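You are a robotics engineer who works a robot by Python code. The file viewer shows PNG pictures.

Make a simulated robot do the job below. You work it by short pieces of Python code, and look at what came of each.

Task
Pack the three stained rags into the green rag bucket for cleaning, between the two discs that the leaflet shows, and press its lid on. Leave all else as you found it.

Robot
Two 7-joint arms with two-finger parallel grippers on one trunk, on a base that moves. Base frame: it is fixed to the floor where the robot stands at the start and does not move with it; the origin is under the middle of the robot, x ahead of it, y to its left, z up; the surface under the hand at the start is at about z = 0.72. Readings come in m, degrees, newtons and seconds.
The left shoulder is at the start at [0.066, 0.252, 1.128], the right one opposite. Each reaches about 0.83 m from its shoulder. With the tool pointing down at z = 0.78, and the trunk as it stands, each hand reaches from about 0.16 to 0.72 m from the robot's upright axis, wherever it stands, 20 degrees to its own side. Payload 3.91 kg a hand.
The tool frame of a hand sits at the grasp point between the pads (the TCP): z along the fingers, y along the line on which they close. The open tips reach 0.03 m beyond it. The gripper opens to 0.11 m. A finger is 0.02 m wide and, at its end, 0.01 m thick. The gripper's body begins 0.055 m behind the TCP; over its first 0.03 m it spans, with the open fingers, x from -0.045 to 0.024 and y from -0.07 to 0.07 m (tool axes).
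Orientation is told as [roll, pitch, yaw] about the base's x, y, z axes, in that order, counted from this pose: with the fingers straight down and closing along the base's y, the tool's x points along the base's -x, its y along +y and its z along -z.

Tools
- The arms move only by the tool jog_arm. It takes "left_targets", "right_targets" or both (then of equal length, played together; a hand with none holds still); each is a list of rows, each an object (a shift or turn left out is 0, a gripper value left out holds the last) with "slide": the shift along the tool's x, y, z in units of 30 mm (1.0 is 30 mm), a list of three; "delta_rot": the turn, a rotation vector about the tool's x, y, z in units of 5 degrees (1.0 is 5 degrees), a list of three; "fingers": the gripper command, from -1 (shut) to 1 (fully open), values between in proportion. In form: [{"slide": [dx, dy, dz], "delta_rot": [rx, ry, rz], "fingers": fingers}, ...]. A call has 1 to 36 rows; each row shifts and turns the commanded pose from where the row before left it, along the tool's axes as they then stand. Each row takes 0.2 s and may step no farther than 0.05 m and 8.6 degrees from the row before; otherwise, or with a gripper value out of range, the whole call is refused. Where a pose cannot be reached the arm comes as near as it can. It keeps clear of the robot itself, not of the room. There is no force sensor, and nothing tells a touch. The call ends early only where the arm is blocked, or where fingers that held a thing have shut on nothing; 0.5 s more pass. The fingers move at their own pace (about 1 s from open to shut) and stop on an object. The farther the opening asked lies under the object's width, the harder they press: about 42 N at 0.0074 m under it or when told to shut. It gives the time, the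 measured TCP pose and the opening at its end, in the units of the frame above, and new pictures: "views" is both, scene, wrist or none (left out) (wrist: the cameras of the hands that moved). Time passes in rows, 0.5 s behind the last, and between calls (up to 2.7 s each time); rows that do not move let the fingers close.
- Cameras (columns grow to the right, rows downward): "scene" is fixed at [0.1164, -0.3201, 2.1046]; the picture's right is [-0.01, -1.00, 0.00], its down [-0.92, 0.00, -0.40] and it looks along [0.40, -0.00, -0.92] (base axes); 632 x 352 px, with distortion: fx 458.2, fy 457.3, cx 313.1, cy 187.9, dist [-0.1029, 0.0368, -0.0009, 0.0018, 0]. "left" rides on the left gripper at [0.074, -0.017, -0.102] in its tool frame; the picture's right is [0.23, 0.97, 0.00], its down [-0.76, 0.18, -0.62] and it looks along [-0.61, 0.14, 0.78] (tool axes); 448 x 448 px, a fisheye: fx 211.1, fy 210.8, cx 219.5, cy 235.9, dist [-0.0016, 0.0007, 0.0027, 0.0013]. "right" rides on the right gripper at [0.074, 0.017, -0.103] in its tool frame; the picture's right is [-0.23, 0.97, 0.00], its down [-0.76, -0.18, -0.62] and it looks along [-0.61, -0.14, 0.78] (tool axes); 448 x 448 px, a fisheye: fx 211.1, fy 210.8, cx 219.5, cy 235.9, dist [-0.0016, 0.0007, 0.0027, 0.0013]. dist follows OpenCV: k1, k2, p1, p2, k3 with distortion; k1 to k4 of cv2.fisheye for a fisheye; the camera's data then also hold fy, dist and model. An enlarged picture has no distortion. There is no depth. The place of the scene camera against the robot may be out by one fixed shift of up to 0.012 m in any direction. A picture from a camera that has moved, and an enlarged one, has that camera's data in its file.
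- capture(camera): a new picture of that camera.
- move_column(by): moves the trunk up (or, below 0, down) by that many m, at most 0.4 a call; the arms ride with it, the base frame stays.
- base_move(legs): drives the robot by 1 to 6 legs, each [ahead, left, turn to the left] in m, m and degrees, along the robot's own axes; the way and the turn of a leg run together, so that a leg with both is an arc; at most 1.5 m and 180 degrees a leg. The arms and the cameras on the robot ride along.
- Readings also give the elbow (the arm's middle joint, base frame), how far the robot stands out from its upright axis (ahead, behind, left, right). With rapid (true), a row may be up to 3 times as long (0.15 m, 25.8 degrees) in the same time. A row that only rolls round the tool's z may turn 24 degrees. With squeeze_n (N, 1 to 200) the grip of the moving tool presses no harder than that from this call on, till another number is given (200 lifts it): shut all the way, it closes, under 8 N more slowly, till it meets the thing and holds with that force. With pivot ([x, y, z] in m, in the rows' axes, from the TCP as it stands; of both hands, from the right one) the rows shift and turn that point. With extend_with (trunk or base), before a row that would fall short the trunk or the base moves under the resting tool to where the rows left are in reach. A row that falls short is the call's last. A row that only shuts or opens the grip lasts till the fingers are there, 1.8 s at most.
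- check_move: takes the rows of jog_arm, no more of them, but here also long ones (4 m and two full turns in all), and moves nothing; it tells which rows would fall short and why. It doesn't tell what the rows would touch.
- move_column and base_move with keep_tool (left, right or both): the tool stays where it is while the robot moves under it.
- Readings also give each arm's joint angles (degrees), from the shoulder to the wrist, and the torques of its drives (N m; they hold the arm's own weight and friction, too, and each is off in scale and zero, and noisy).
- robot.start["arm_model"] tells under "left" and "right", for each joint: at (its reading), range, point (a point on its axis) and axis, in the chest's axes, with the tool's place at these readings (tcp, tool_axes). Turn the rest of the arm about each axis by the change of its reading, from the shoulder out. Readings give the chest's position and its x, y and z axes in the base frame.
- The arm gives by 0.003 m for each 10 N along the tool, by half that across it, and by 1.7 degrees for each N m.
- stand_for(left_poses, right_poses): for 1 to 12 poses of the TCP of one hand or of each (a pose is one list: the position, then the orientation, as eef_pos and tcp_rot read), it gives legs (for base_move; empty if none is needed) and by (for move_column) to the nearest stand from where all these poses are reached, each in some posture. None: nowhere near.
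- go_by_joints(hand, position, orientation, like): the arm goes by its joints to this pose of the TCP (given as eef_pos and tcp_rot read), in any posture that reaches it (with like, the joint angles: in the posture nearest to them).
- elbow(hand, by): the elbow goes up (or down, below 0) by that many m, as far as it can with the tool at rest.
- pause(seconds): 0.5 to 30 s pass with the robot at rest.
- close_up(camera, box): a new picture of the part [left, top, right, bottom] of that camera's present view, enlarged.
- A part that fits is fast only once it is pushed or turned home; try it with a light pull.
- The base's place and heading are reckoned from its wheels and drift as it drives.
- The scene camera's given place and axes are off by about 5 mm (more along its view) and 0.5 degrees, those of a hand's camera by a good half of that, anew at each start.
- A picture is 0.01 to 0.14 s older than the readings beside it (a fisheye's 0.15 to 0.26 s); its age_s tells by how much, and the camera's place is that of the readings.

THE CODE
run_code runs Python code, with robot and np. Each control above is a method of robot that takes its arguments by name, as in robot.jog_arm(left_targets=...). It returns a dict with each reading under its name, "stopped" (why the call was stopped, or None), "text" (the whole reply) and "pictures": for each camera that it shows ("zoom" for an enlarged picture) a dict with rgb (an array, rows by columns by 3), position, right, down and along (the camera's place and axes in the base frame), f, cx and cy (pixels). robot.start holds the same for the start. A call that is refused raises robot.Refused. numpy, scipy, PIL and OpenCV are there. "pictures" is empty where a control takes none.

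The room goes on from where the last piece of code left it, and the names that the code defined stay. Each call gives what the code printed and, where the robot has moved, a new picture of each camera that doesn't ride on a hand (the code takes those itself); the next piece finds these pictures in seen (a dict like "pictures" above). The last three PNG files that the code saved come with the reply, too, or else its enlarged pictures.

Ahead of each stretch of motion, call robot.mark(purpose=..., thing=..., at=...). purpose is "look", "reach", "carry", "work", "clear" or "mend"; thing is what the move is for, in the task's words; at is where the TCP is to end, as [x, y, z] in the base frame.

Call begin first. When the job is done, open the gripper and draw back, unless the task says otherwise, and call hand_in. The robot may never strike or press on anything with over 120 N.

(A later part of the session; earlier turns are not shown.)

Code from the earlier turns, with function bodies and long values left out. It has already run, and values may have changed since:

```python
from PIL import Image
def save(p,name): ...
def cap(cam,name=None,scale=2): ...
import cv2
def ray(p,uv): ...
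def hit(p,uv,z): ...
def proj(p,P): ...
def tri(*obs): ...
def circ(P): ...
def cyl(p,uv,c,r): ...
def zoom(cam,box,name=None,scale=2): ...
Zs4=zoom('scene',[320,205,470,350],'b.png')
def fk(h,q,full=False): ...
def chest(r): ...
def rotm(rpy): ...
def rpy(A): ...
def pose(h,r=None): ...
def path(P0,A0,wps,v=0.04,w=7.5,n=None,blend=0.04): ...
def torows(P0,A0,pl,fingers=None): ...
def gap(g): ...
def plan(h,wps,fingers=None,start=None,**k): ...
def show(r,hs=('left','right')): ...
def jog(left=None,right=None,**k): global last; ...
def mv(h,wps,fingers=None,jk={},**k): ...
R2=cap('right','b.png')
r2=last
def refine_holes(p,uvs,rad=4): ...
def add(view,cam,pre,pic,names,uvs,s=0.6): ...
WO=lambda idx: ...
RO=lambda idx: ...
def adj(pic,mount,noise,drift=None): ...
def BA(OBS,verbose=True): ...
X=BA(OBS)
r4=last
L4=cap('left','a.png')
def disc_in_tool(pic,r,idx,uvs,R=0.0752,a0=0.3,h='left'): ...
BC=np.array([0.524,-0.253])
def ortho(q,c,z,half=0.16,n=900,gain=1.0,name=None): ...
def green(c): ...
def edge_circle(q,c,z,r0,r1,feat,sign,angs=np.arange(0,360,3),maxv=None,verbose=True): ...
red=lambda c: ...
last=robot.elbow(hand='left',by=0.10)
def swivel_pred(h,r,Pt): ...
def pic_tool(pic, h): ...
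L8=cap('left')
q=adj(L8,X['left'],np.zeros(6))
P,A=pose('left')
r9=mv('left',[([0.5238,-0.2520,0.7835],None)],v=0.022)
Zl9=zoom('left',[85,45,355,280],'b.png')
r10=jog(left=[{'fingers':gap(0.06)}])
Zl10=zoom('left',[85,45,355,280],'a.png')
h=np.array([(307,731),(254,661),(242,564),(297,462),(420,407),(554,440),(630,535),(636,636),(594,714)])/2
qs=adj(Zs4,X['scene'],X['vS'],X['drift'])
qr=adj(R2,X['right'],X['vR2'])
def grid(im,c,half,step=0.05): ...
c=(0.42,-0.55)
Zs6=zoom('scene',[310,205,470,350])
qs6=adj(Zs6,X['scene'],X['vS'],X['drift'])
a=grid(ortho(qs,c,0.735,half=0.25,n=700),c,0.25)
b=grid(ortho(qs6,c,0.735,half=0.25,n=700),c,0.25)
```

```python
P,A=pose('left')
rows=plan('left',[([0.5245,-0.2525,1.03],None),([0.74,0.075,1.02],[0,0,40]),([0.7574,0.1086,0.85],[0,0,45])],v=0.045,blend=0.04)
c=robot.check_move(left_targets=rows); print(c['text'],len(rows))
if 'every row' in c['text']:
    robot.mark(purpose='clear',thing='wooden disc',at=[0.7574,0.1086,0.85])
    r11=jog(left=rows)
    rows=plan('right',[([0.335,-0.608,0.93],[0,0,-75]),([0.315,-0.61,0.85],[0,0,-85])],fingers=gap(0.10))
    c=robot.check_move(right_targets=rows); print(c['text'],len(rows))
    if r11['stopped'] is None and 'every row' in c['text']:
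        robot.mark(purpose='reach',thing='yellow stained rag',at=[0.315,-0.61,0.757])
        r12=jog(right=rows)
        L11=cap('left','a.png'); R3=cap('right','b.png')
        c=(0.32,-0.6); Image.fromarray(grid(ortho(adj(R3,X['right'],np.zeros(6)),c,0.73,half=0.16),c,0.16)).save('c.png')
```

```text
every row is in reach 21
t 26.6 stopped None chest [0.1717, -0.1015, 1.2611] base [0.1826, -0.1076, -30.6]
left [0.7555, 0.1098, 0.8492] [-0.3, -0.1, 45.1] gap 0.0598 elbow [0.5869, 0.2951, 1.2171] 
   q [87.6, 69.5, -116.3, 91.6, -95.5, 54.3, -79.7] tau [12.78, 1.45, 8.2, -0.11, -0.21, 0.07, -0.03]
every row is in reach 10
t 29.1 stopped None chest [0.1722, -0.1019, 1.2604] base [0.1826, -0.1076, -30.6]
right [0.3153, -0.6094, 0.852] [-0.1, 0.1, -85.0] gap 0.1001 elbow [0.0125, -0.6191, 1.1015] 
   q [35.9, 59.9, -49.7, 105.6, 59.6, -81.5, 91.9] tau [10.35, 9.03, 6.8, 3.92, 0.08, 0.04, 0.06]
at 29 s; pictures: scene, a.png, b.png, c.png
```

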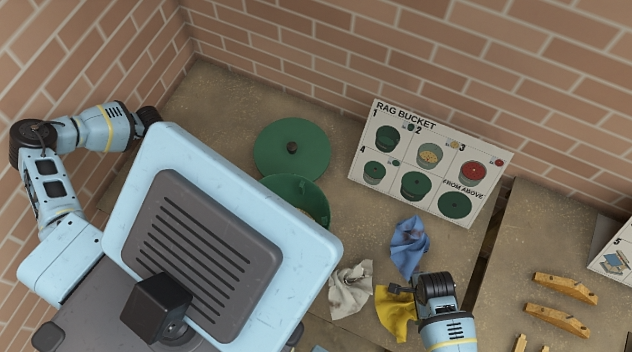

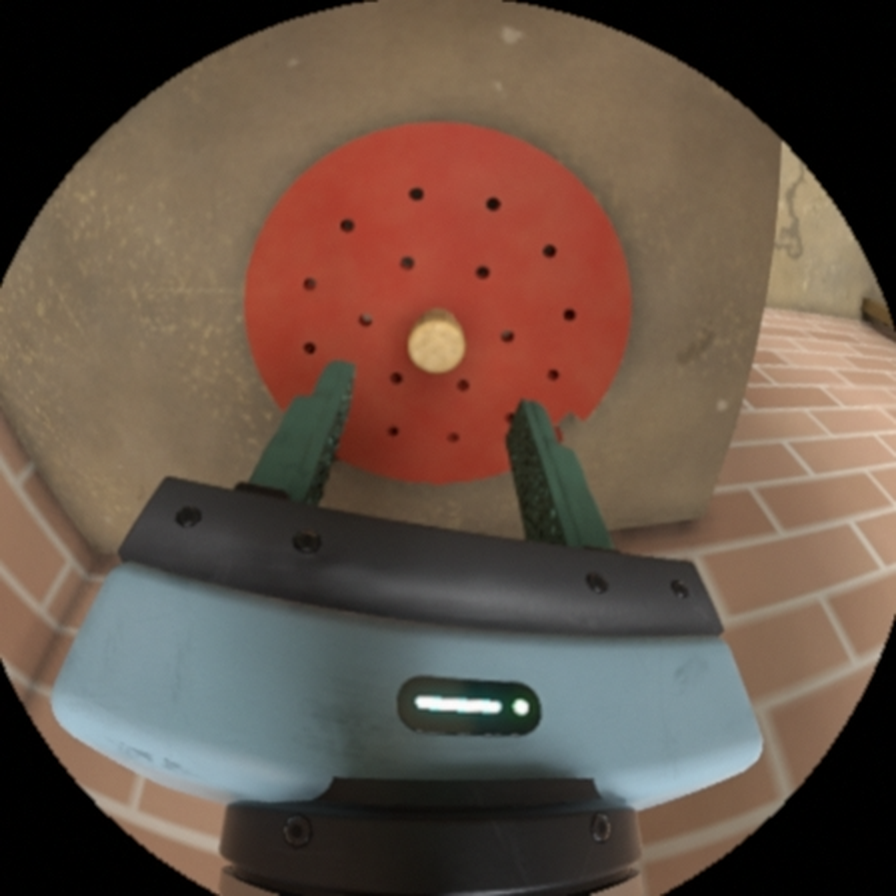

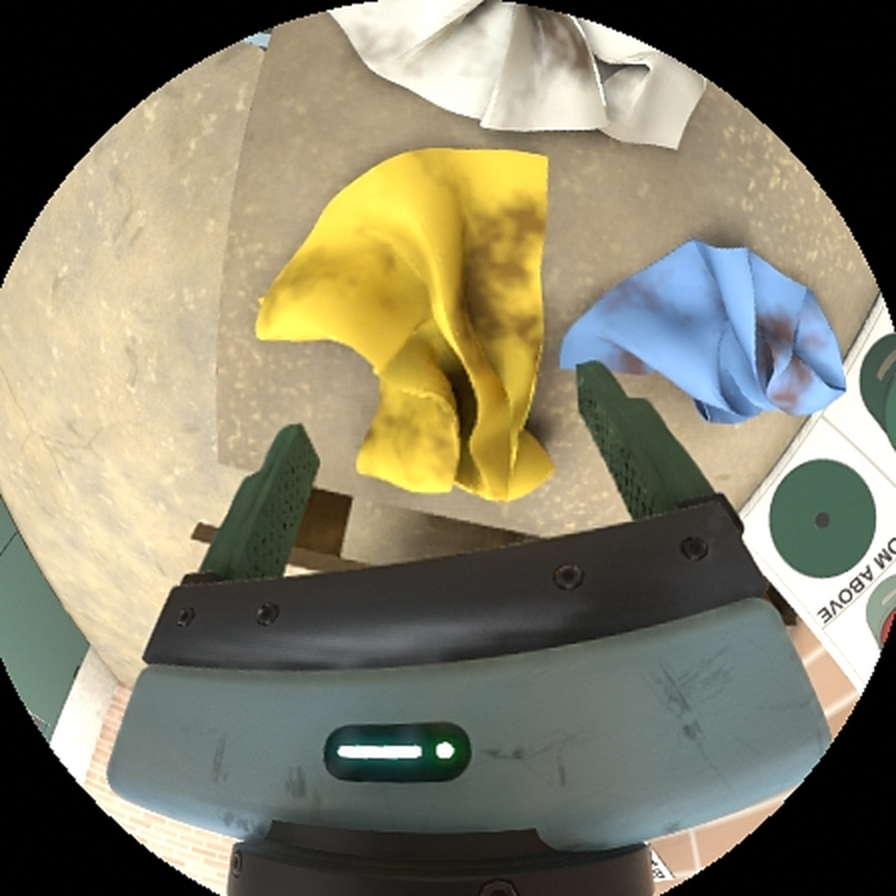

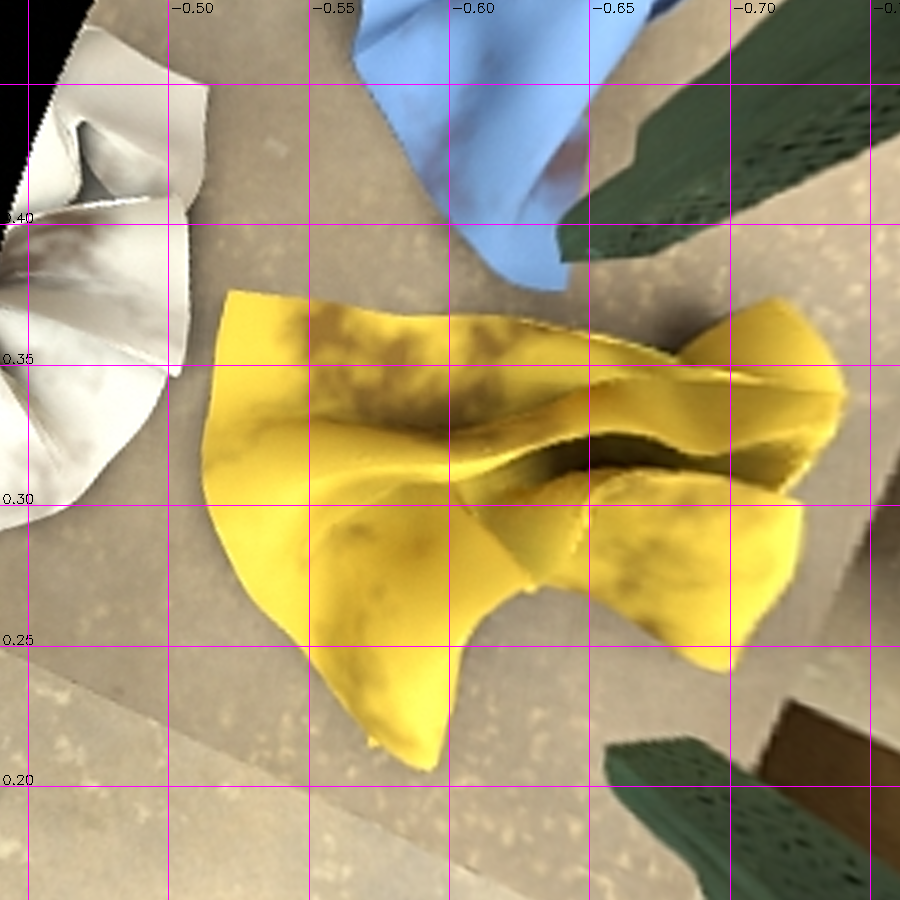

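```python
mv('right',[([0.316,-0.617,0.756],[0,0,-85])],v=0.03)
jog(right=[{'fingers':-1}])
cap('right','a.png')
robot.mark(purpose='carry',thing='yellow stained rag',at=[0.524,-0.253,0.89])
rows=plan('right',[([0.318,-0.615,0.93],None),([0.40,-0.51,1.14],[0,0,-55])],v=0.04)
c=robot.check_move(right_targets=rows); print(c['text'],len(rows))
if 'every row' in c['text']:
    r13=jog(right=rows)
    R4=cap('right','b.png')
```

```text
t 30.6 stopped None chest [0.1722, -0.1019, 1.2604] base [0.1826, -0.1076, -30.6]
right [0.3142, -0.6194, 0.7539] [0.0, 0.1, -84.9] gap 0.1001 elbow [0.0287, -0.5939, 1.0605] 
   q [32.0, 51.9, -52.5, 89.8, 53.7, -71.3, 85.4] tau [11.27, 9.17, 6.03, 4.23, 0.09, -0.06, 0.06]
t 32.1 stopped None chest [0.1722, -0.1019, 1.2604] base [0.1826, -0.1076, -30.6]
right [0.3144, -0.6194, 0.7544] [0.0, 0.1, -84.9] gap 0.0036 elbow [0.0287, -0.5973, 1.0617] 
   q [32.0, 52.0, -52.5, 89.9, 53.6, -71.3, 85.4] tau [10.55, 9.63, 6.21, 4.02, 0.16, -0.02, 0.02]
every row is in reach 13
t 35.4 stopped None chest [0.1708, -0.1014, 1.2607] base [0.1826, -0.1075, -30.6]
right [0.3997, -0.508, 1.1427] [-0.1, -0.2, -55.3] gap 0.0036 elbow [0.1375, -0.6514, 1.2588] 
   q [95.2, 50.9, -73.6, 115.9, 95.0, -103.9, 90.1] tau [14.2, 0.09, 7.62, -0.39, 0.1, -0.1, -0.08]
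at 36 s; pictures: scene, a.png, b.png
```

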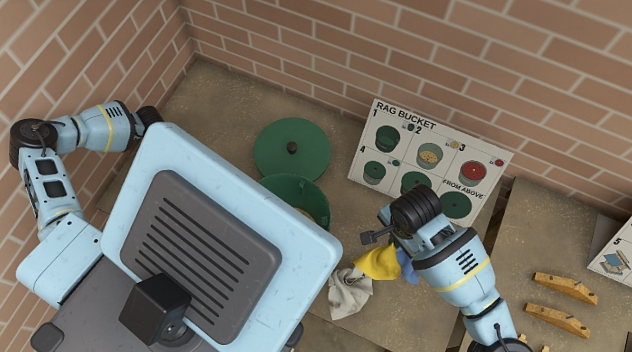

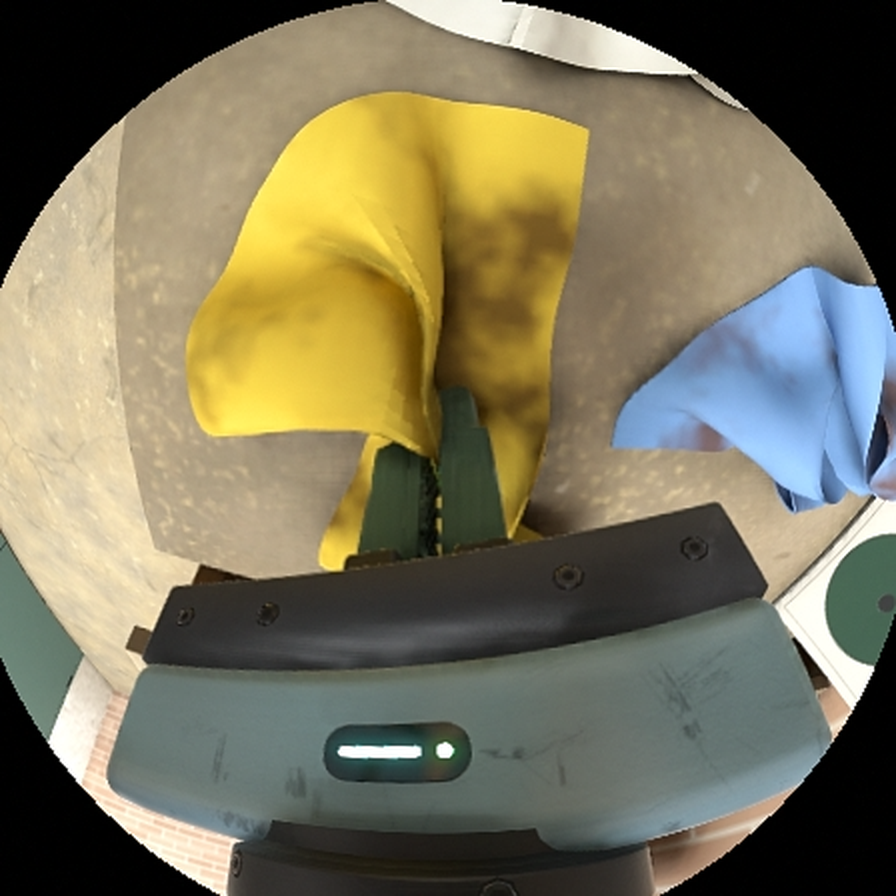

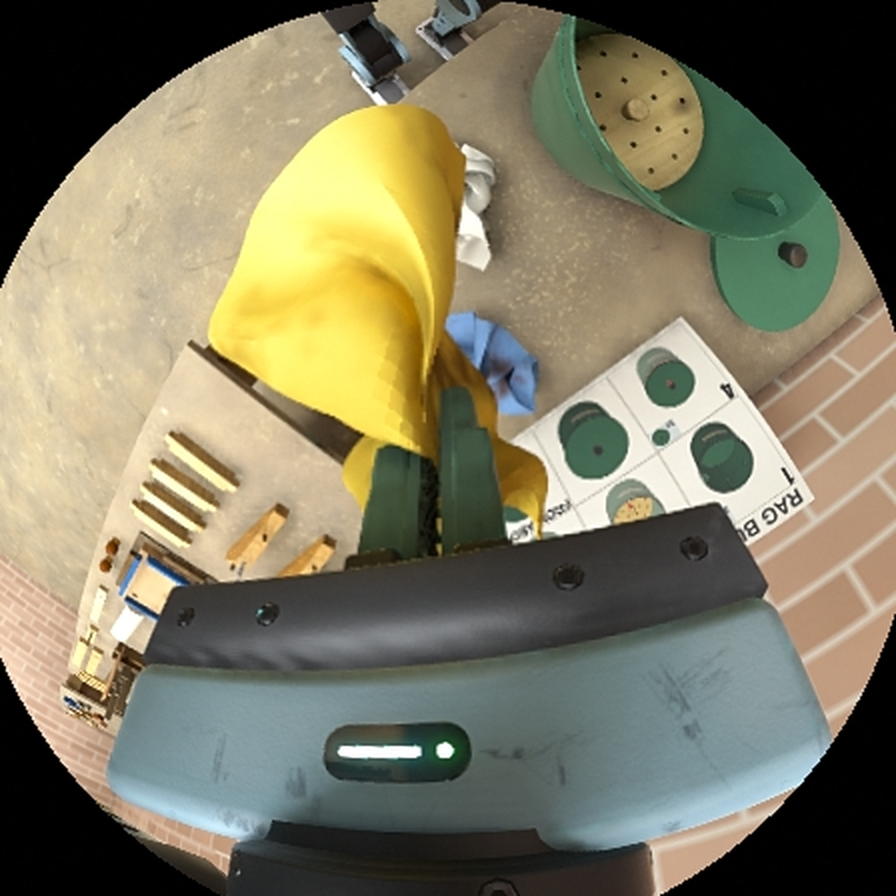

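```python
rows=plan('right',[([0.524,-0.253,1.14],[0,0,5]),([0.524,-0.253,1.05],[0,0,8])],v=0.036)
c=robot.check_move(right_targets=rows); print(c['text'],len(rows))
if 'every row' in c['text']:
    r14=jog(right=rows)
    R5=cap('right','a.png'); zoom('scene',[230,120,380,250],'b.png')
    swivel_pred('right',last,[0.524,-0.253,0.83])
```

```text
every row is in reach 13
t 39.1 stopped None chest [0.1713, -0.1016, 1.2604] base [0.1826, -0.1075, -30.6]
right [0.524, -0.2535, 1.0478] [0.2, 0.0, 8.1] gap 0.0036 elbow [0.3438, -0.5033, 1.2249] 
   q [91.6, 6.4, -86.8, 97.4, 84.4, -93.2, 52.0] tau [16.87, -0.06, 8.47, 1.38, 0.24, 0.0, -0.09]
swivel -96.04632141586545 elbow [ 0.3268 -0.4709  1.1146] slope 17.839252400646927
at 40 s; pictures: scene, a.png, b.png
```

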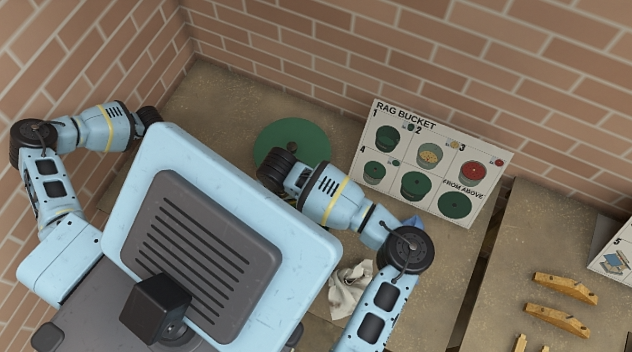

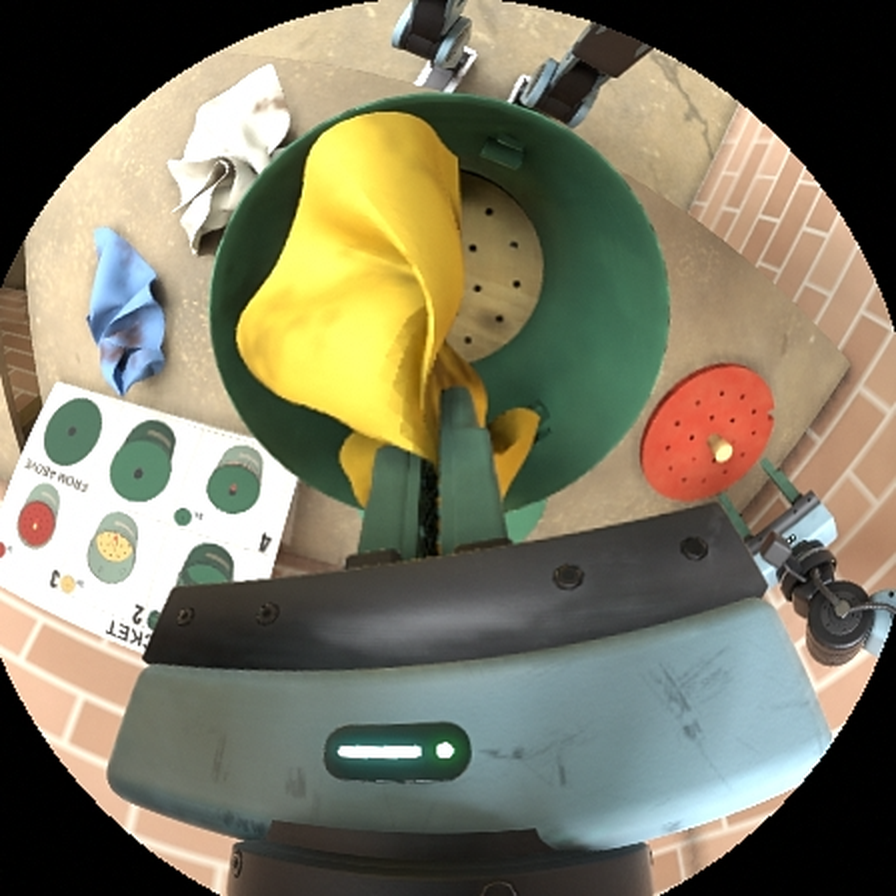

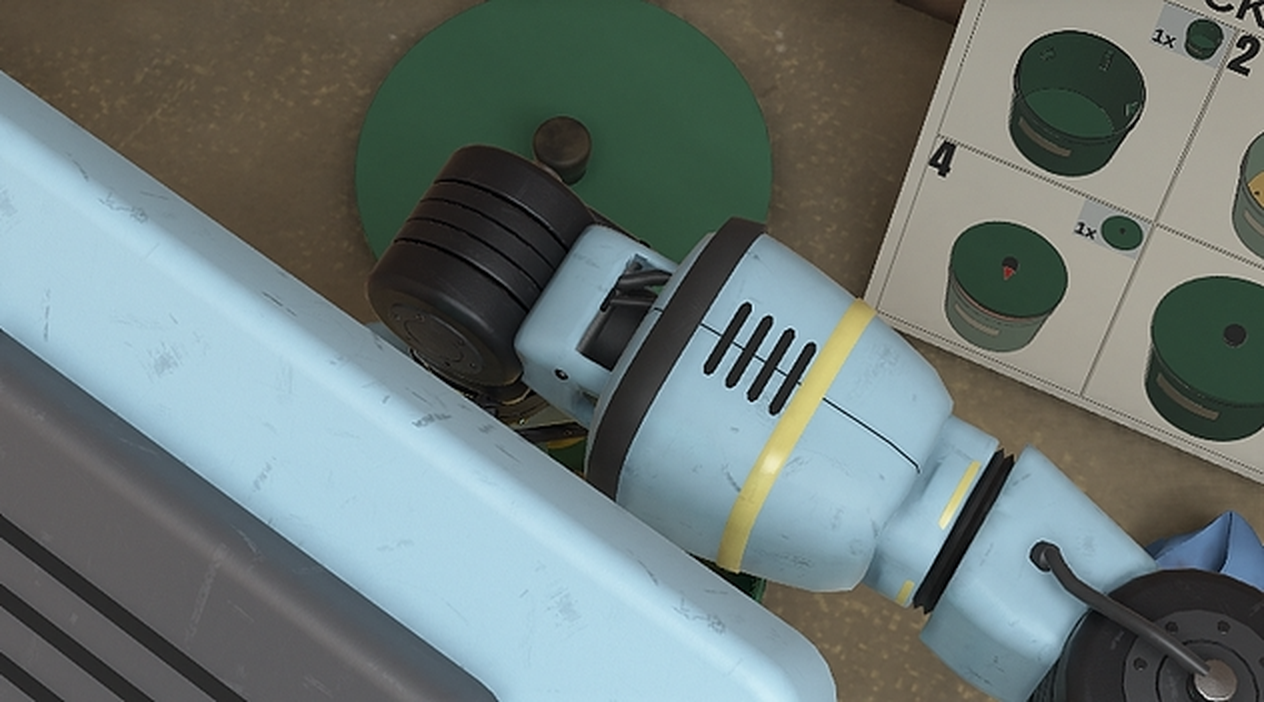

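```python
mv('right',[([0.525,-0.247,0.835],[0,0,8])],v=0.033)
cap('right','a.png')
robot.mark(purpose='clear',thing='yellow stained rag',at=[0.524,-0.253,1.02])
jog(right=[{'fingers':gap(0.075)}])
r15=mv('right',[([0.524,-0.253,1.02],[0,0,8])],v=0.04)
R6=cap('right','b.png')
```

```text
t 42.6 stopped None chest [0.1715, -0.1024, 1.2602] base [0.1826, -0.1076, -30.6]
right [0.5253, -0.2483, 0.8374] [0.2, 0.0, 8.0] gap 0.0036 elbow [0.3283, -0.4683, 1.1187] 
   q [73.9, 2.2, -101.8, 81.2, 67.7, -74.8, 45.8] tau [15.68, -2.36, 7.13, 3.07, 0.09, -0.04, -0.02]
t 43.8 stopped None chest [0.1715, -0.1024, 1.2602] base [0.1826, -0.1075, -30.6]
right [0.525, -0.2479, 0.8372] [-0.3, 0.1, 8.1] gap 0.0754 elbow [0.3324, -0.4665, 1.1166] 
   q [73.9, 2.0, -101.9, 81.2, 67.5, -75.1, 46.1] tau [16.17, -2.36, 7.08, 2.55, 0.17, -0.05, 0.02]
t 45.8 stopped None chest [0.1719, -0.1025, 1.2598] base [0.1826, -0.1075, -30.6]
right [0.5225, -0.253, 1.02] [0.2, -0.2, 8.0] gap 0.0754 elbow [0.3419, -0.5056, 1.209] 
   q [89.7, 6.6, -89.5, 97.1, 81.9, -90.3, 51.9] tau [17.15, -1.2, 8.37, 1.03, 0.23, -0.11, -0.01]
at 46 s; pictures: scene, a.png, b.png
```

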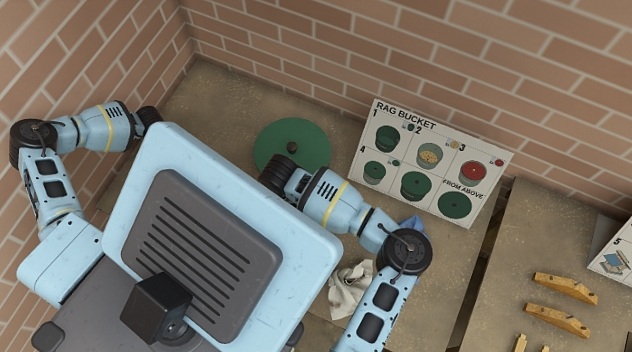

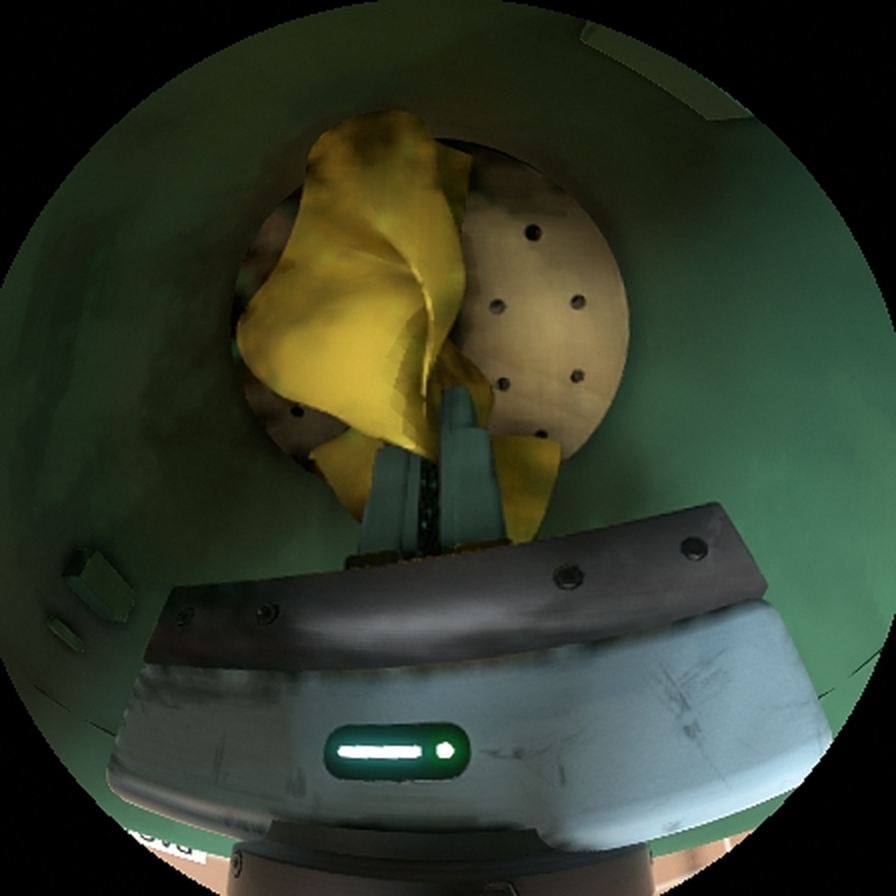

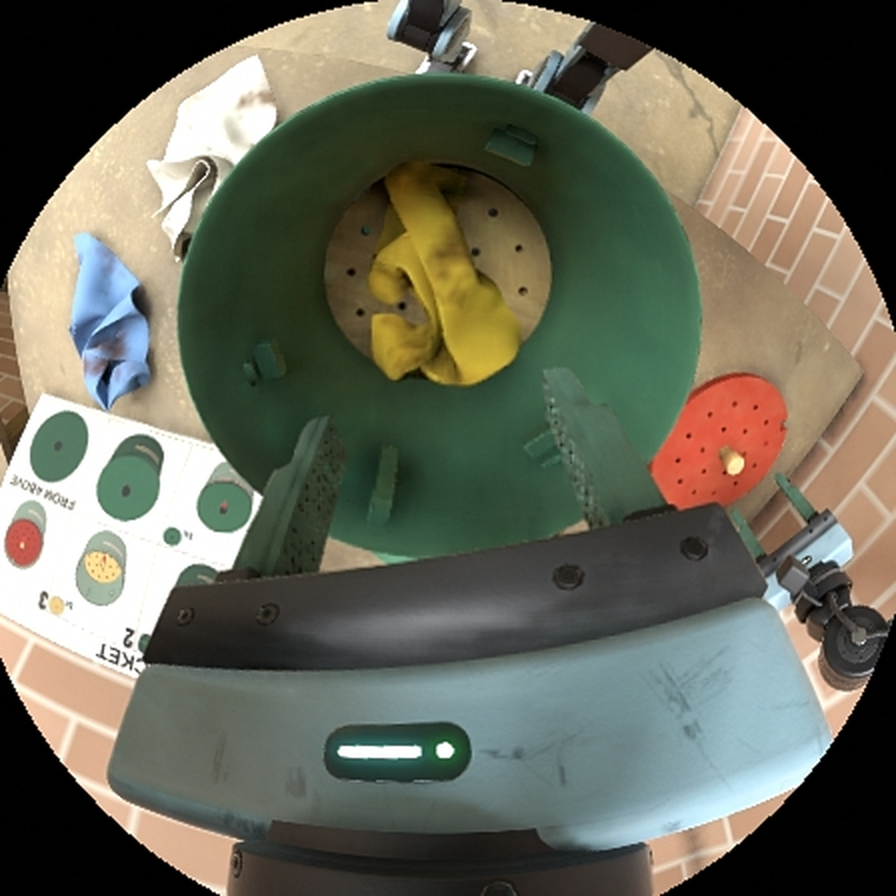

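```python
Zr6=zoom('right',[110,60,330,290])
rows=plan('right',[([0.37,-0.444,1.02],[0,0,5]),([0.37,-0.444,0.755],[0,0,5])],fingers=gap(0.10),v=0.04)
c=robot.check_move(right_targets=rows); print(c['text'],len(rows))
if 'every row' in c['text']:
    robot.mark(purpose='reach',thing='white stained rag',at=[0.37,-0.444,0.755])
    r=jog(right=rows); cap('right','a.png')
    if r['stopped'] is None:
        jog(right=[{'fingers':-1}]); cap('right','b.png')
```

```text
every row is in reach 15
t 49.2 stopped None chest [0.1718, -0.1026, 1.2599] base [0.1826, -0.1076, -30.6]
right [0.3689, -0.4434, 0.7544] [0.1, -0.1, 5.2] gap 0.1003 elbow [0.155, -0.6047, 1.1009] 
   q [64.2, 39.8, -104.0, 101.0, 54.2, -62.8, 37.6] tau [12.91, 2.94, 5.77, 3.63, 0.1, 0.02, 0.04]
t 52.0 stopped None chest [0.1719, -0.1026, 1.2599] base [0.1826, -0.1076, -30.6]
right [0.3695, -0.4433, 0.755] [-0.1, -0.1, 5.2] gap 0.0045 elbow [0.155, -0.6047, 1.1009] 
   q [64.2, 39.8, -104.0, 101.3, 53.9, -63.2, 38.0] tau [12.83, 2.78, 5.7, 3.29, 0.21, -0.05, 0.0]
at 52 s; pictures: scene, a.png, b.png
```

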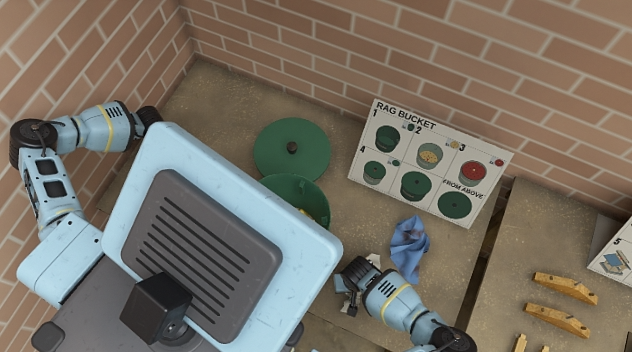

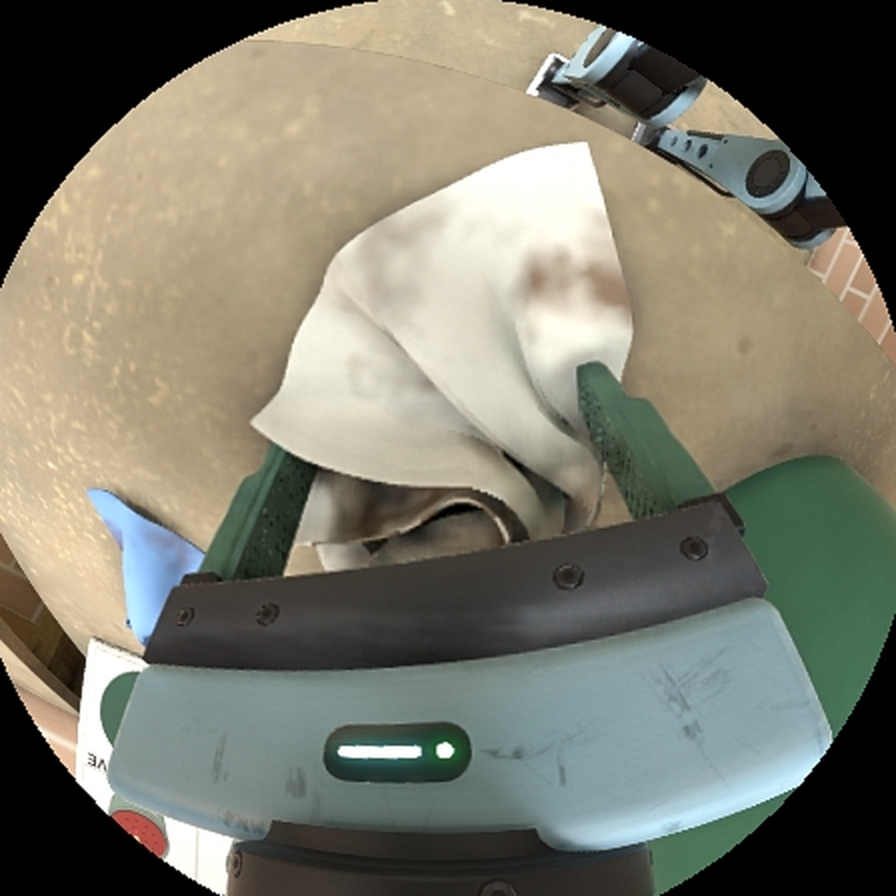

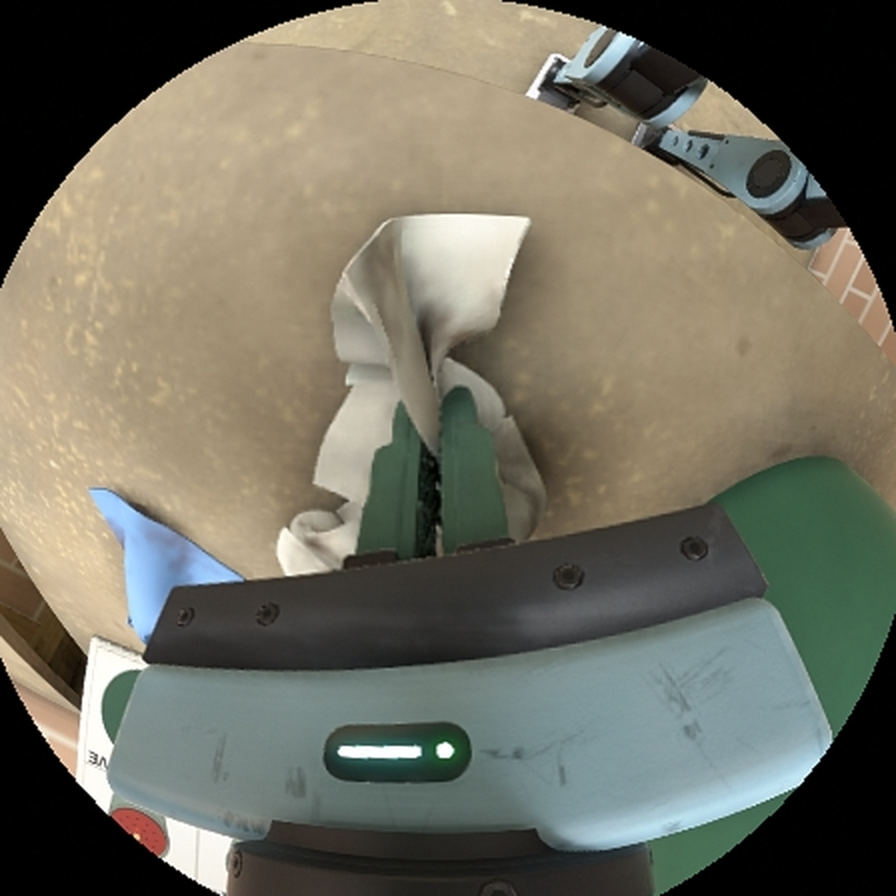

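```python
rows=plan('right',[([0.37,-0.445,1.14],None),([0.522,-0.258,1.14],[0,0,8]),([0.522,-0.258,1.06],[0,0,8])],v=0.042,blend=0.05)
c=robot.check_move(right_targets=rows); print(c['text'],len(rows))
if 'every row' in c['text']:
    robot.mark(purpose='carry',thing='white stained rag',at=[0.52,-0.27,0.85])
    r16=jog(right=rows)
    R7=cap('right','a.png')
```

```text
every row is in reach 19
t 56.2 stopped None chest [0.1715, -0.1024, 1.2603] base [0.1826, -0.1076, -30.6]
right [0.5231, -0.2604, 1.0603] [-0.1, 0.1, 7.7] gap 0.0045 elbow [0.342, -0.5086, 1.2467] 
   q [96.0, 7.4, -89.6, 97.6, 88.3, -90.5, 51.9] tau [16.89, 0.35, 8.34, 0.7, 0.14, 0.03, -0.01]
at 57 s; pictures: scene, a.png
```

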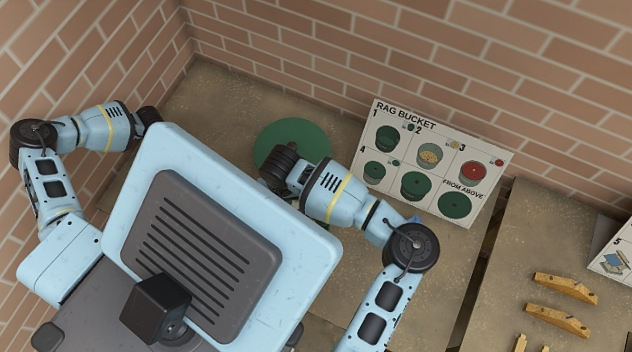

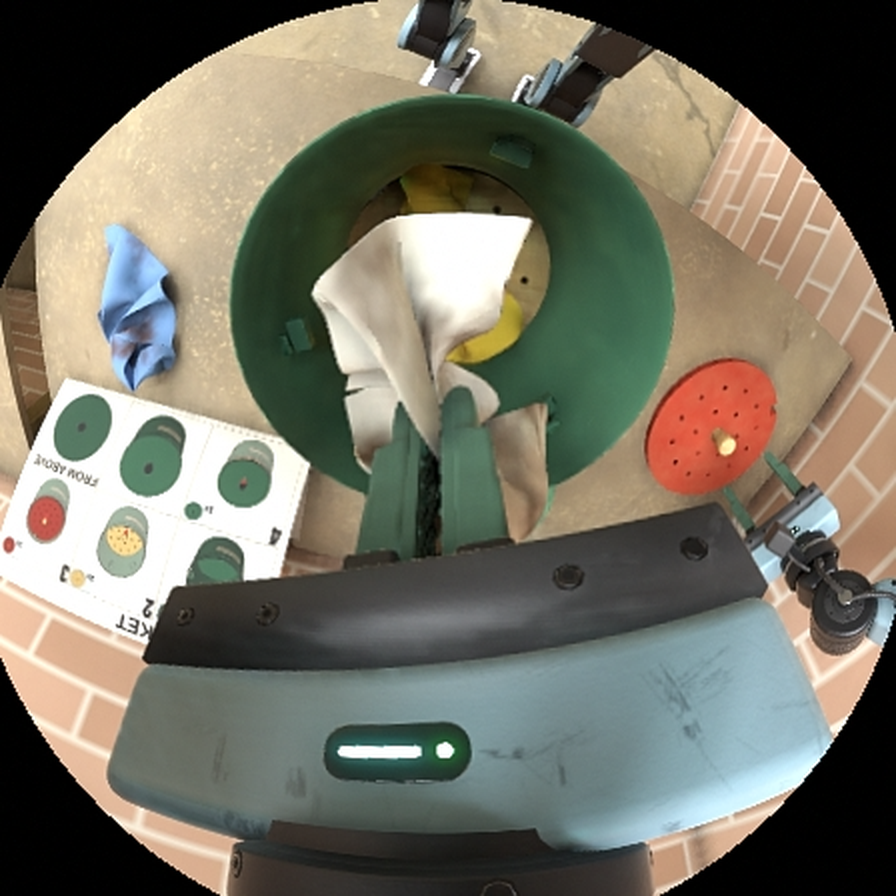

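```python
mv('right',[([0.517,-0.263,0.84],[0,0,8])],v=0.035)
cap('right','a.png')
robot.mark(purpose='clear',thing='white stained rag',at=[0.52,-0.26,1.02])
P,A=pose('right')
r17=jog(right=[{'fingers':gap(0.075)}]+plan('right',[([0.52,-0.26,1.02],[0,0,8])],v=0.04))
R8=cap('right','b.png')
Zs7=zoom('scene',[350,195,470,300]); c=(0.5,-0.63)
Image.fromarray(grid(ortho(adj(Zs4,X['scene'],X['vS'],X['drift']),c,0.735,half=0.13,n=600),c,0.13)).save('c.png')
```

```text
t 60.4 stopped None chest [0.1718, -0.1026, 1.2599] base [0.1826, -0.1076, -30.6]
right [0.5166, -0.261, 0.8385] [-0.1, 0.3, 8.3] gap 0.0045 elbow [0.3312, -0.4839, 1.131] 
   q [77.2, 4.2, -105.5, 84.2, 70.4, -72.1, 47.2] tau [16.34, -2.23, 7.23, 2.41, 0.17, -0.03, -0.03]
t 63.4 stopped None chest [0.1717, -0.1025, 1.2601] base [0.1826, -0.1075, -30.6]
right [0.5183, -0.2621, 1.0195] [0.3, -0.1, 7.9] gap 0.0753 elbow [0.3388, -0.5124, 1.2243] 
   q [92.8, 8.1, -92.8, 97.8, 84.8, -86.8, 51.7] tau [16.95, -0.69, 8.32, 1.08, 0.2, -0.13, 0.05]
at 63 s; pictures: scene, a.png, b.png, c.png
```

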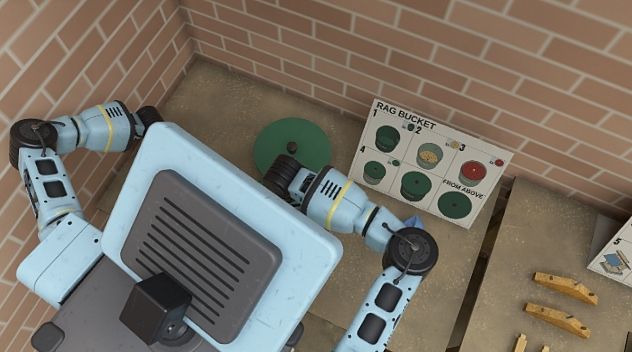

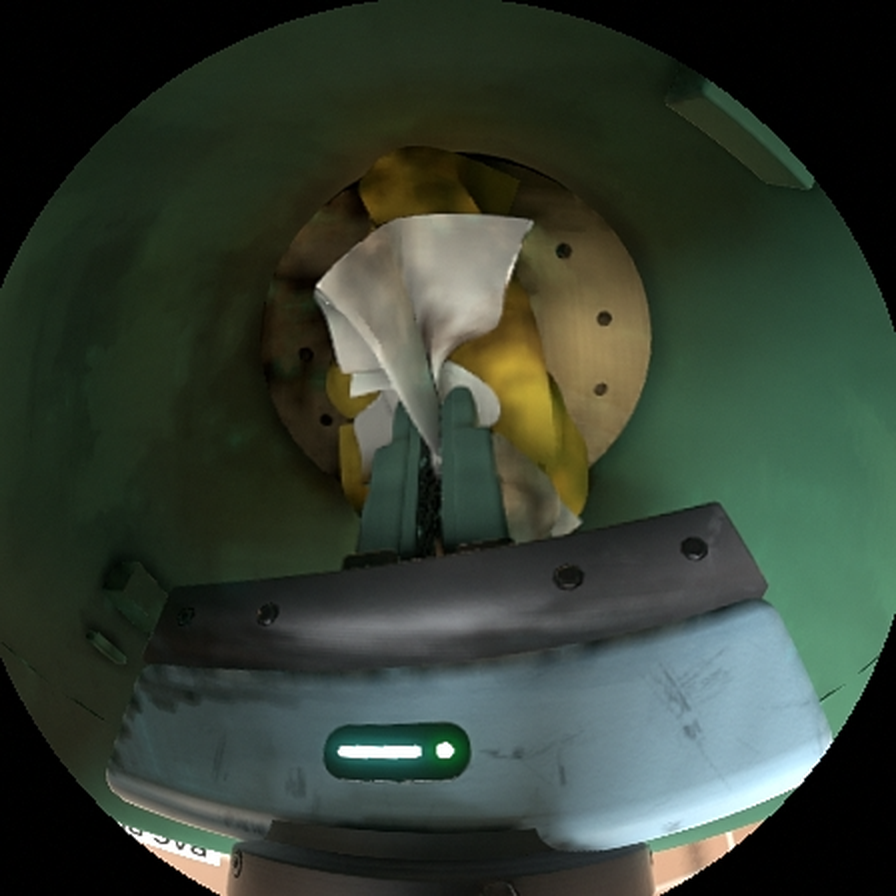

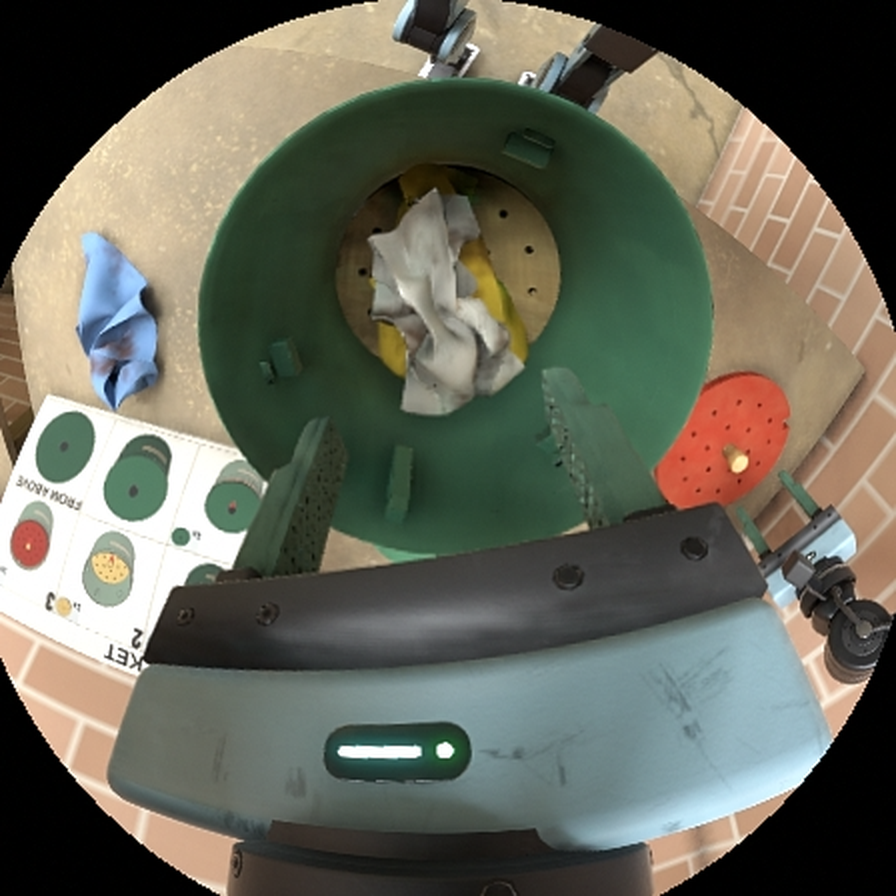

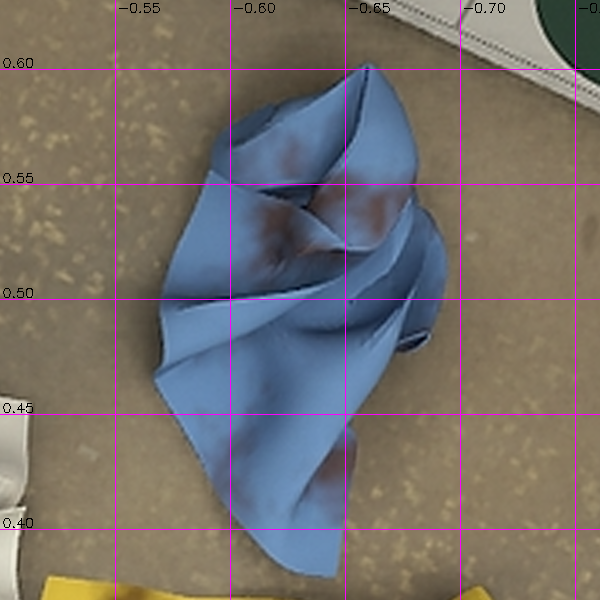

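```python
rows=plan('right',[([0.50,-0.52,1.02],[0,0,-5]),([0.495,-0.63,0.87],[0,0,-12]),([0.495,-0.63,0.755],[0,0,-12])],fingers=gap(0.105),v=0.042)
c=robot.check_move(right_targets=rows); print(c['text'],len(rows))
if 'every row' in c['text']:
    robot.mark(purpose='reach',thing='blue stained rag',at=[0.495,-0.63,0.755])
    r=jog(right=rows+[{'slide':[0,0,0]},{'fingers':-1}]); cap('right','a.png')
```

```text
every row is in reach 16
t 70.1 stopped None chest [0.1715, -0.1023, 1.2601] base [0.1826, -0.1076, -30.6]
right [0.4975, -0.6306, 0.7569] [0.0, -0.1, -12.3] gap 0.0053 elbow [0.2408, -0.5656, 1.1039] 
   q [69.4, 24.9, -96.1, 44.8, 83.6, -59.2, 4.7] tau [18.61, 2.11, 4.43, 0.52, 0.27, -0.1, 0.0]
at 70 s; pictures: scene, a.png
```

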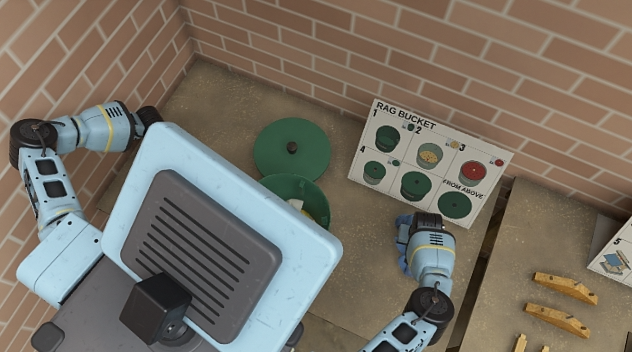

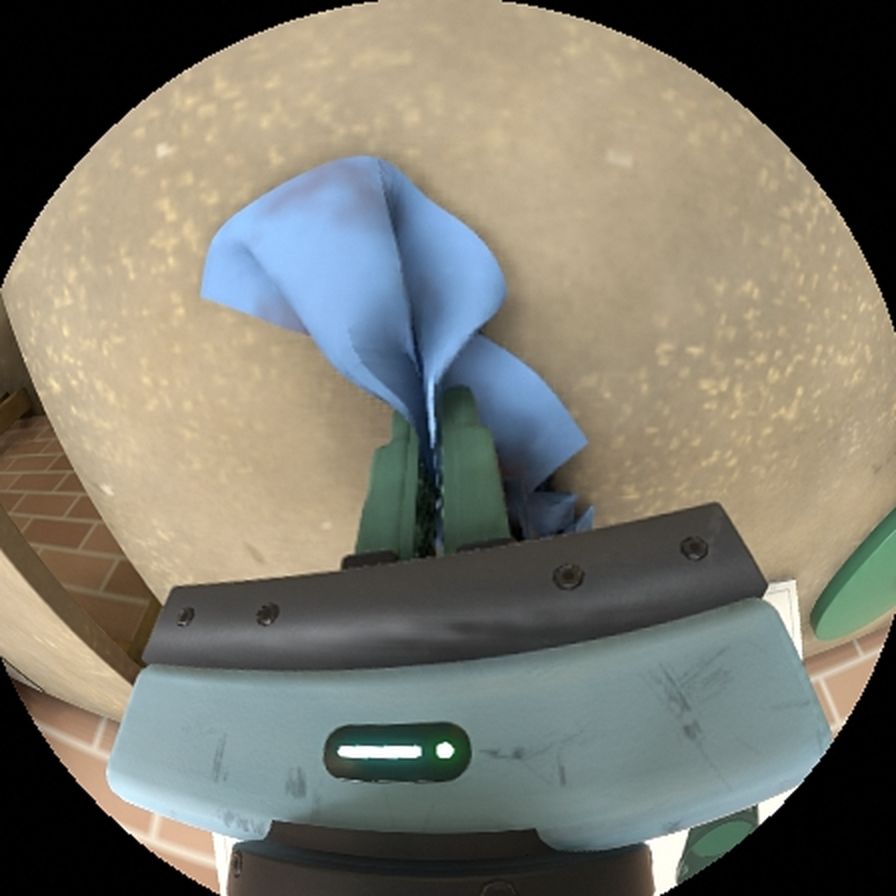

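```python
rows=plan('right',[([0.49,-0.625,0.88],None),([0.50,-0.48,1.13],[0,0,10]),([0.522,-0.248,1.13],[0,0,35]),([0.522,-0.248,1.06],[0,0,35])],v=0.042,blend=0.05)
c=robot.check_move(right_targets=rows); print(c['text'],len(rows))
if 'every row' in c['text']:
    robot.mark(purpose='carry',thing='blue stained rag',at=[0.522,-0.248,0.85])
    r18=jog(right=rows)
    R9=cap('right','a.png')
```

```text
every row is in reach 20
t 74.5 stopped None chest [0.1717, -0.1025, 1.26] base [0.1826, -0.1075, -30.6]
right [0.5198, -0.2469, 1.0574] [-0.3, -0.1, 35.2] gap 0.0049 elbow [0.348, -0.5006, 1.2565] 
   q [98.1, 5.8, -92.2, 98.1, 89.8, -87.9, 26.6] tau [17.52, 0.31, 8.69, 0.69, 0.25, -0.13, -0.02]
at 75 s; pictures: scene, a.png
```

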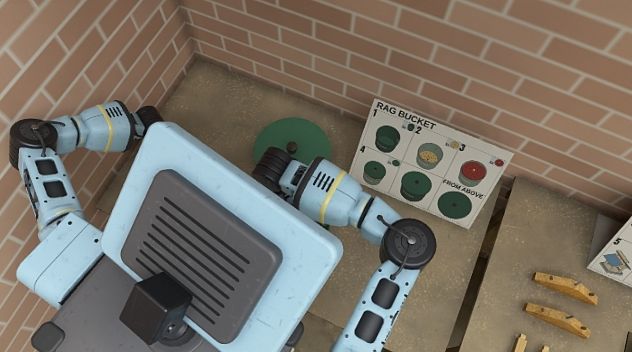

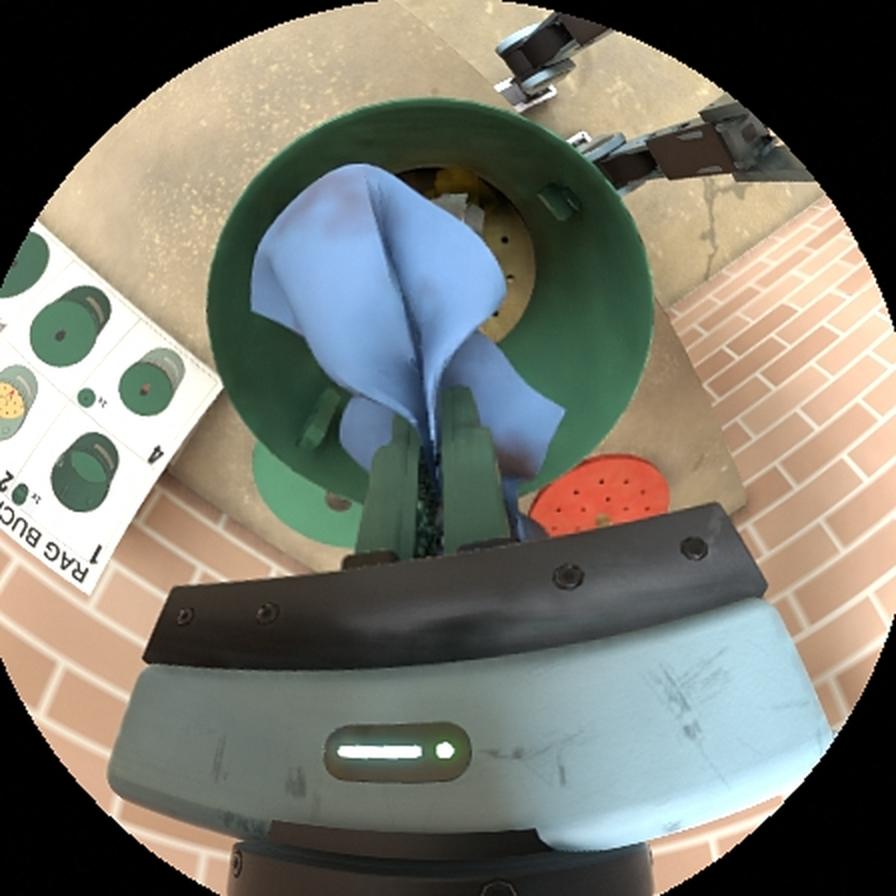

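```python
mv('right',[([0.520,-0.249,0.98],[0,0,42]),([0.520,-0.249,0.84],[0,0,42])],v=0.035)
Ra=cap('right','a.png')
robot.mark(purpose='clear',thing='blue stained rag',at=[0.522,-0.252,1.02])
r19=jog(right=[{'fingers':gap(0.075)}]+plan('right',[([0.522,-0.252,1.02],[0,0,42])],v=0.04))
R10=cap('right','b.png')
Zs8=zoom('scene',[250,160,350,245],'c.png')
```

```text
t 77.3 stopped None chest [0.1715, -0.1023, 1.2602] base [0.1826, -0.1075, -30.6]
right [0.5194, -0.2479, 0.8383] [0.2, -0.1, 42.0] gap 0.0049 elbow [0.3381, -0.4724, 1.1436] 
   q [78.6, 2.0, -107.6, 83.4, 72.3, -70.4, 14.8] tau [15.52, -1.96, 6.61, 1.81, 0.04, 0.0, -0.06]
t 84.4 stopped None chest [0.1719, -0.1028, 1.2597] base [0.1826, -0.1076, -30.6]
right [0.5223, -0.2532, 1.0218] [0.1, 0.4, 42.0] gap 0.0752 elbow [0.3452, -0.5039, 1.2406] 
   q [95.5, 6.1, -95.2, 96.8, 87.3, -85.1, 18.5] tau [16.63, -0.32, 8.11, 0.23, 0.11, -0.04, -0.03]
at 84 s; pictures: scene, a.png, b.png, c.png
```

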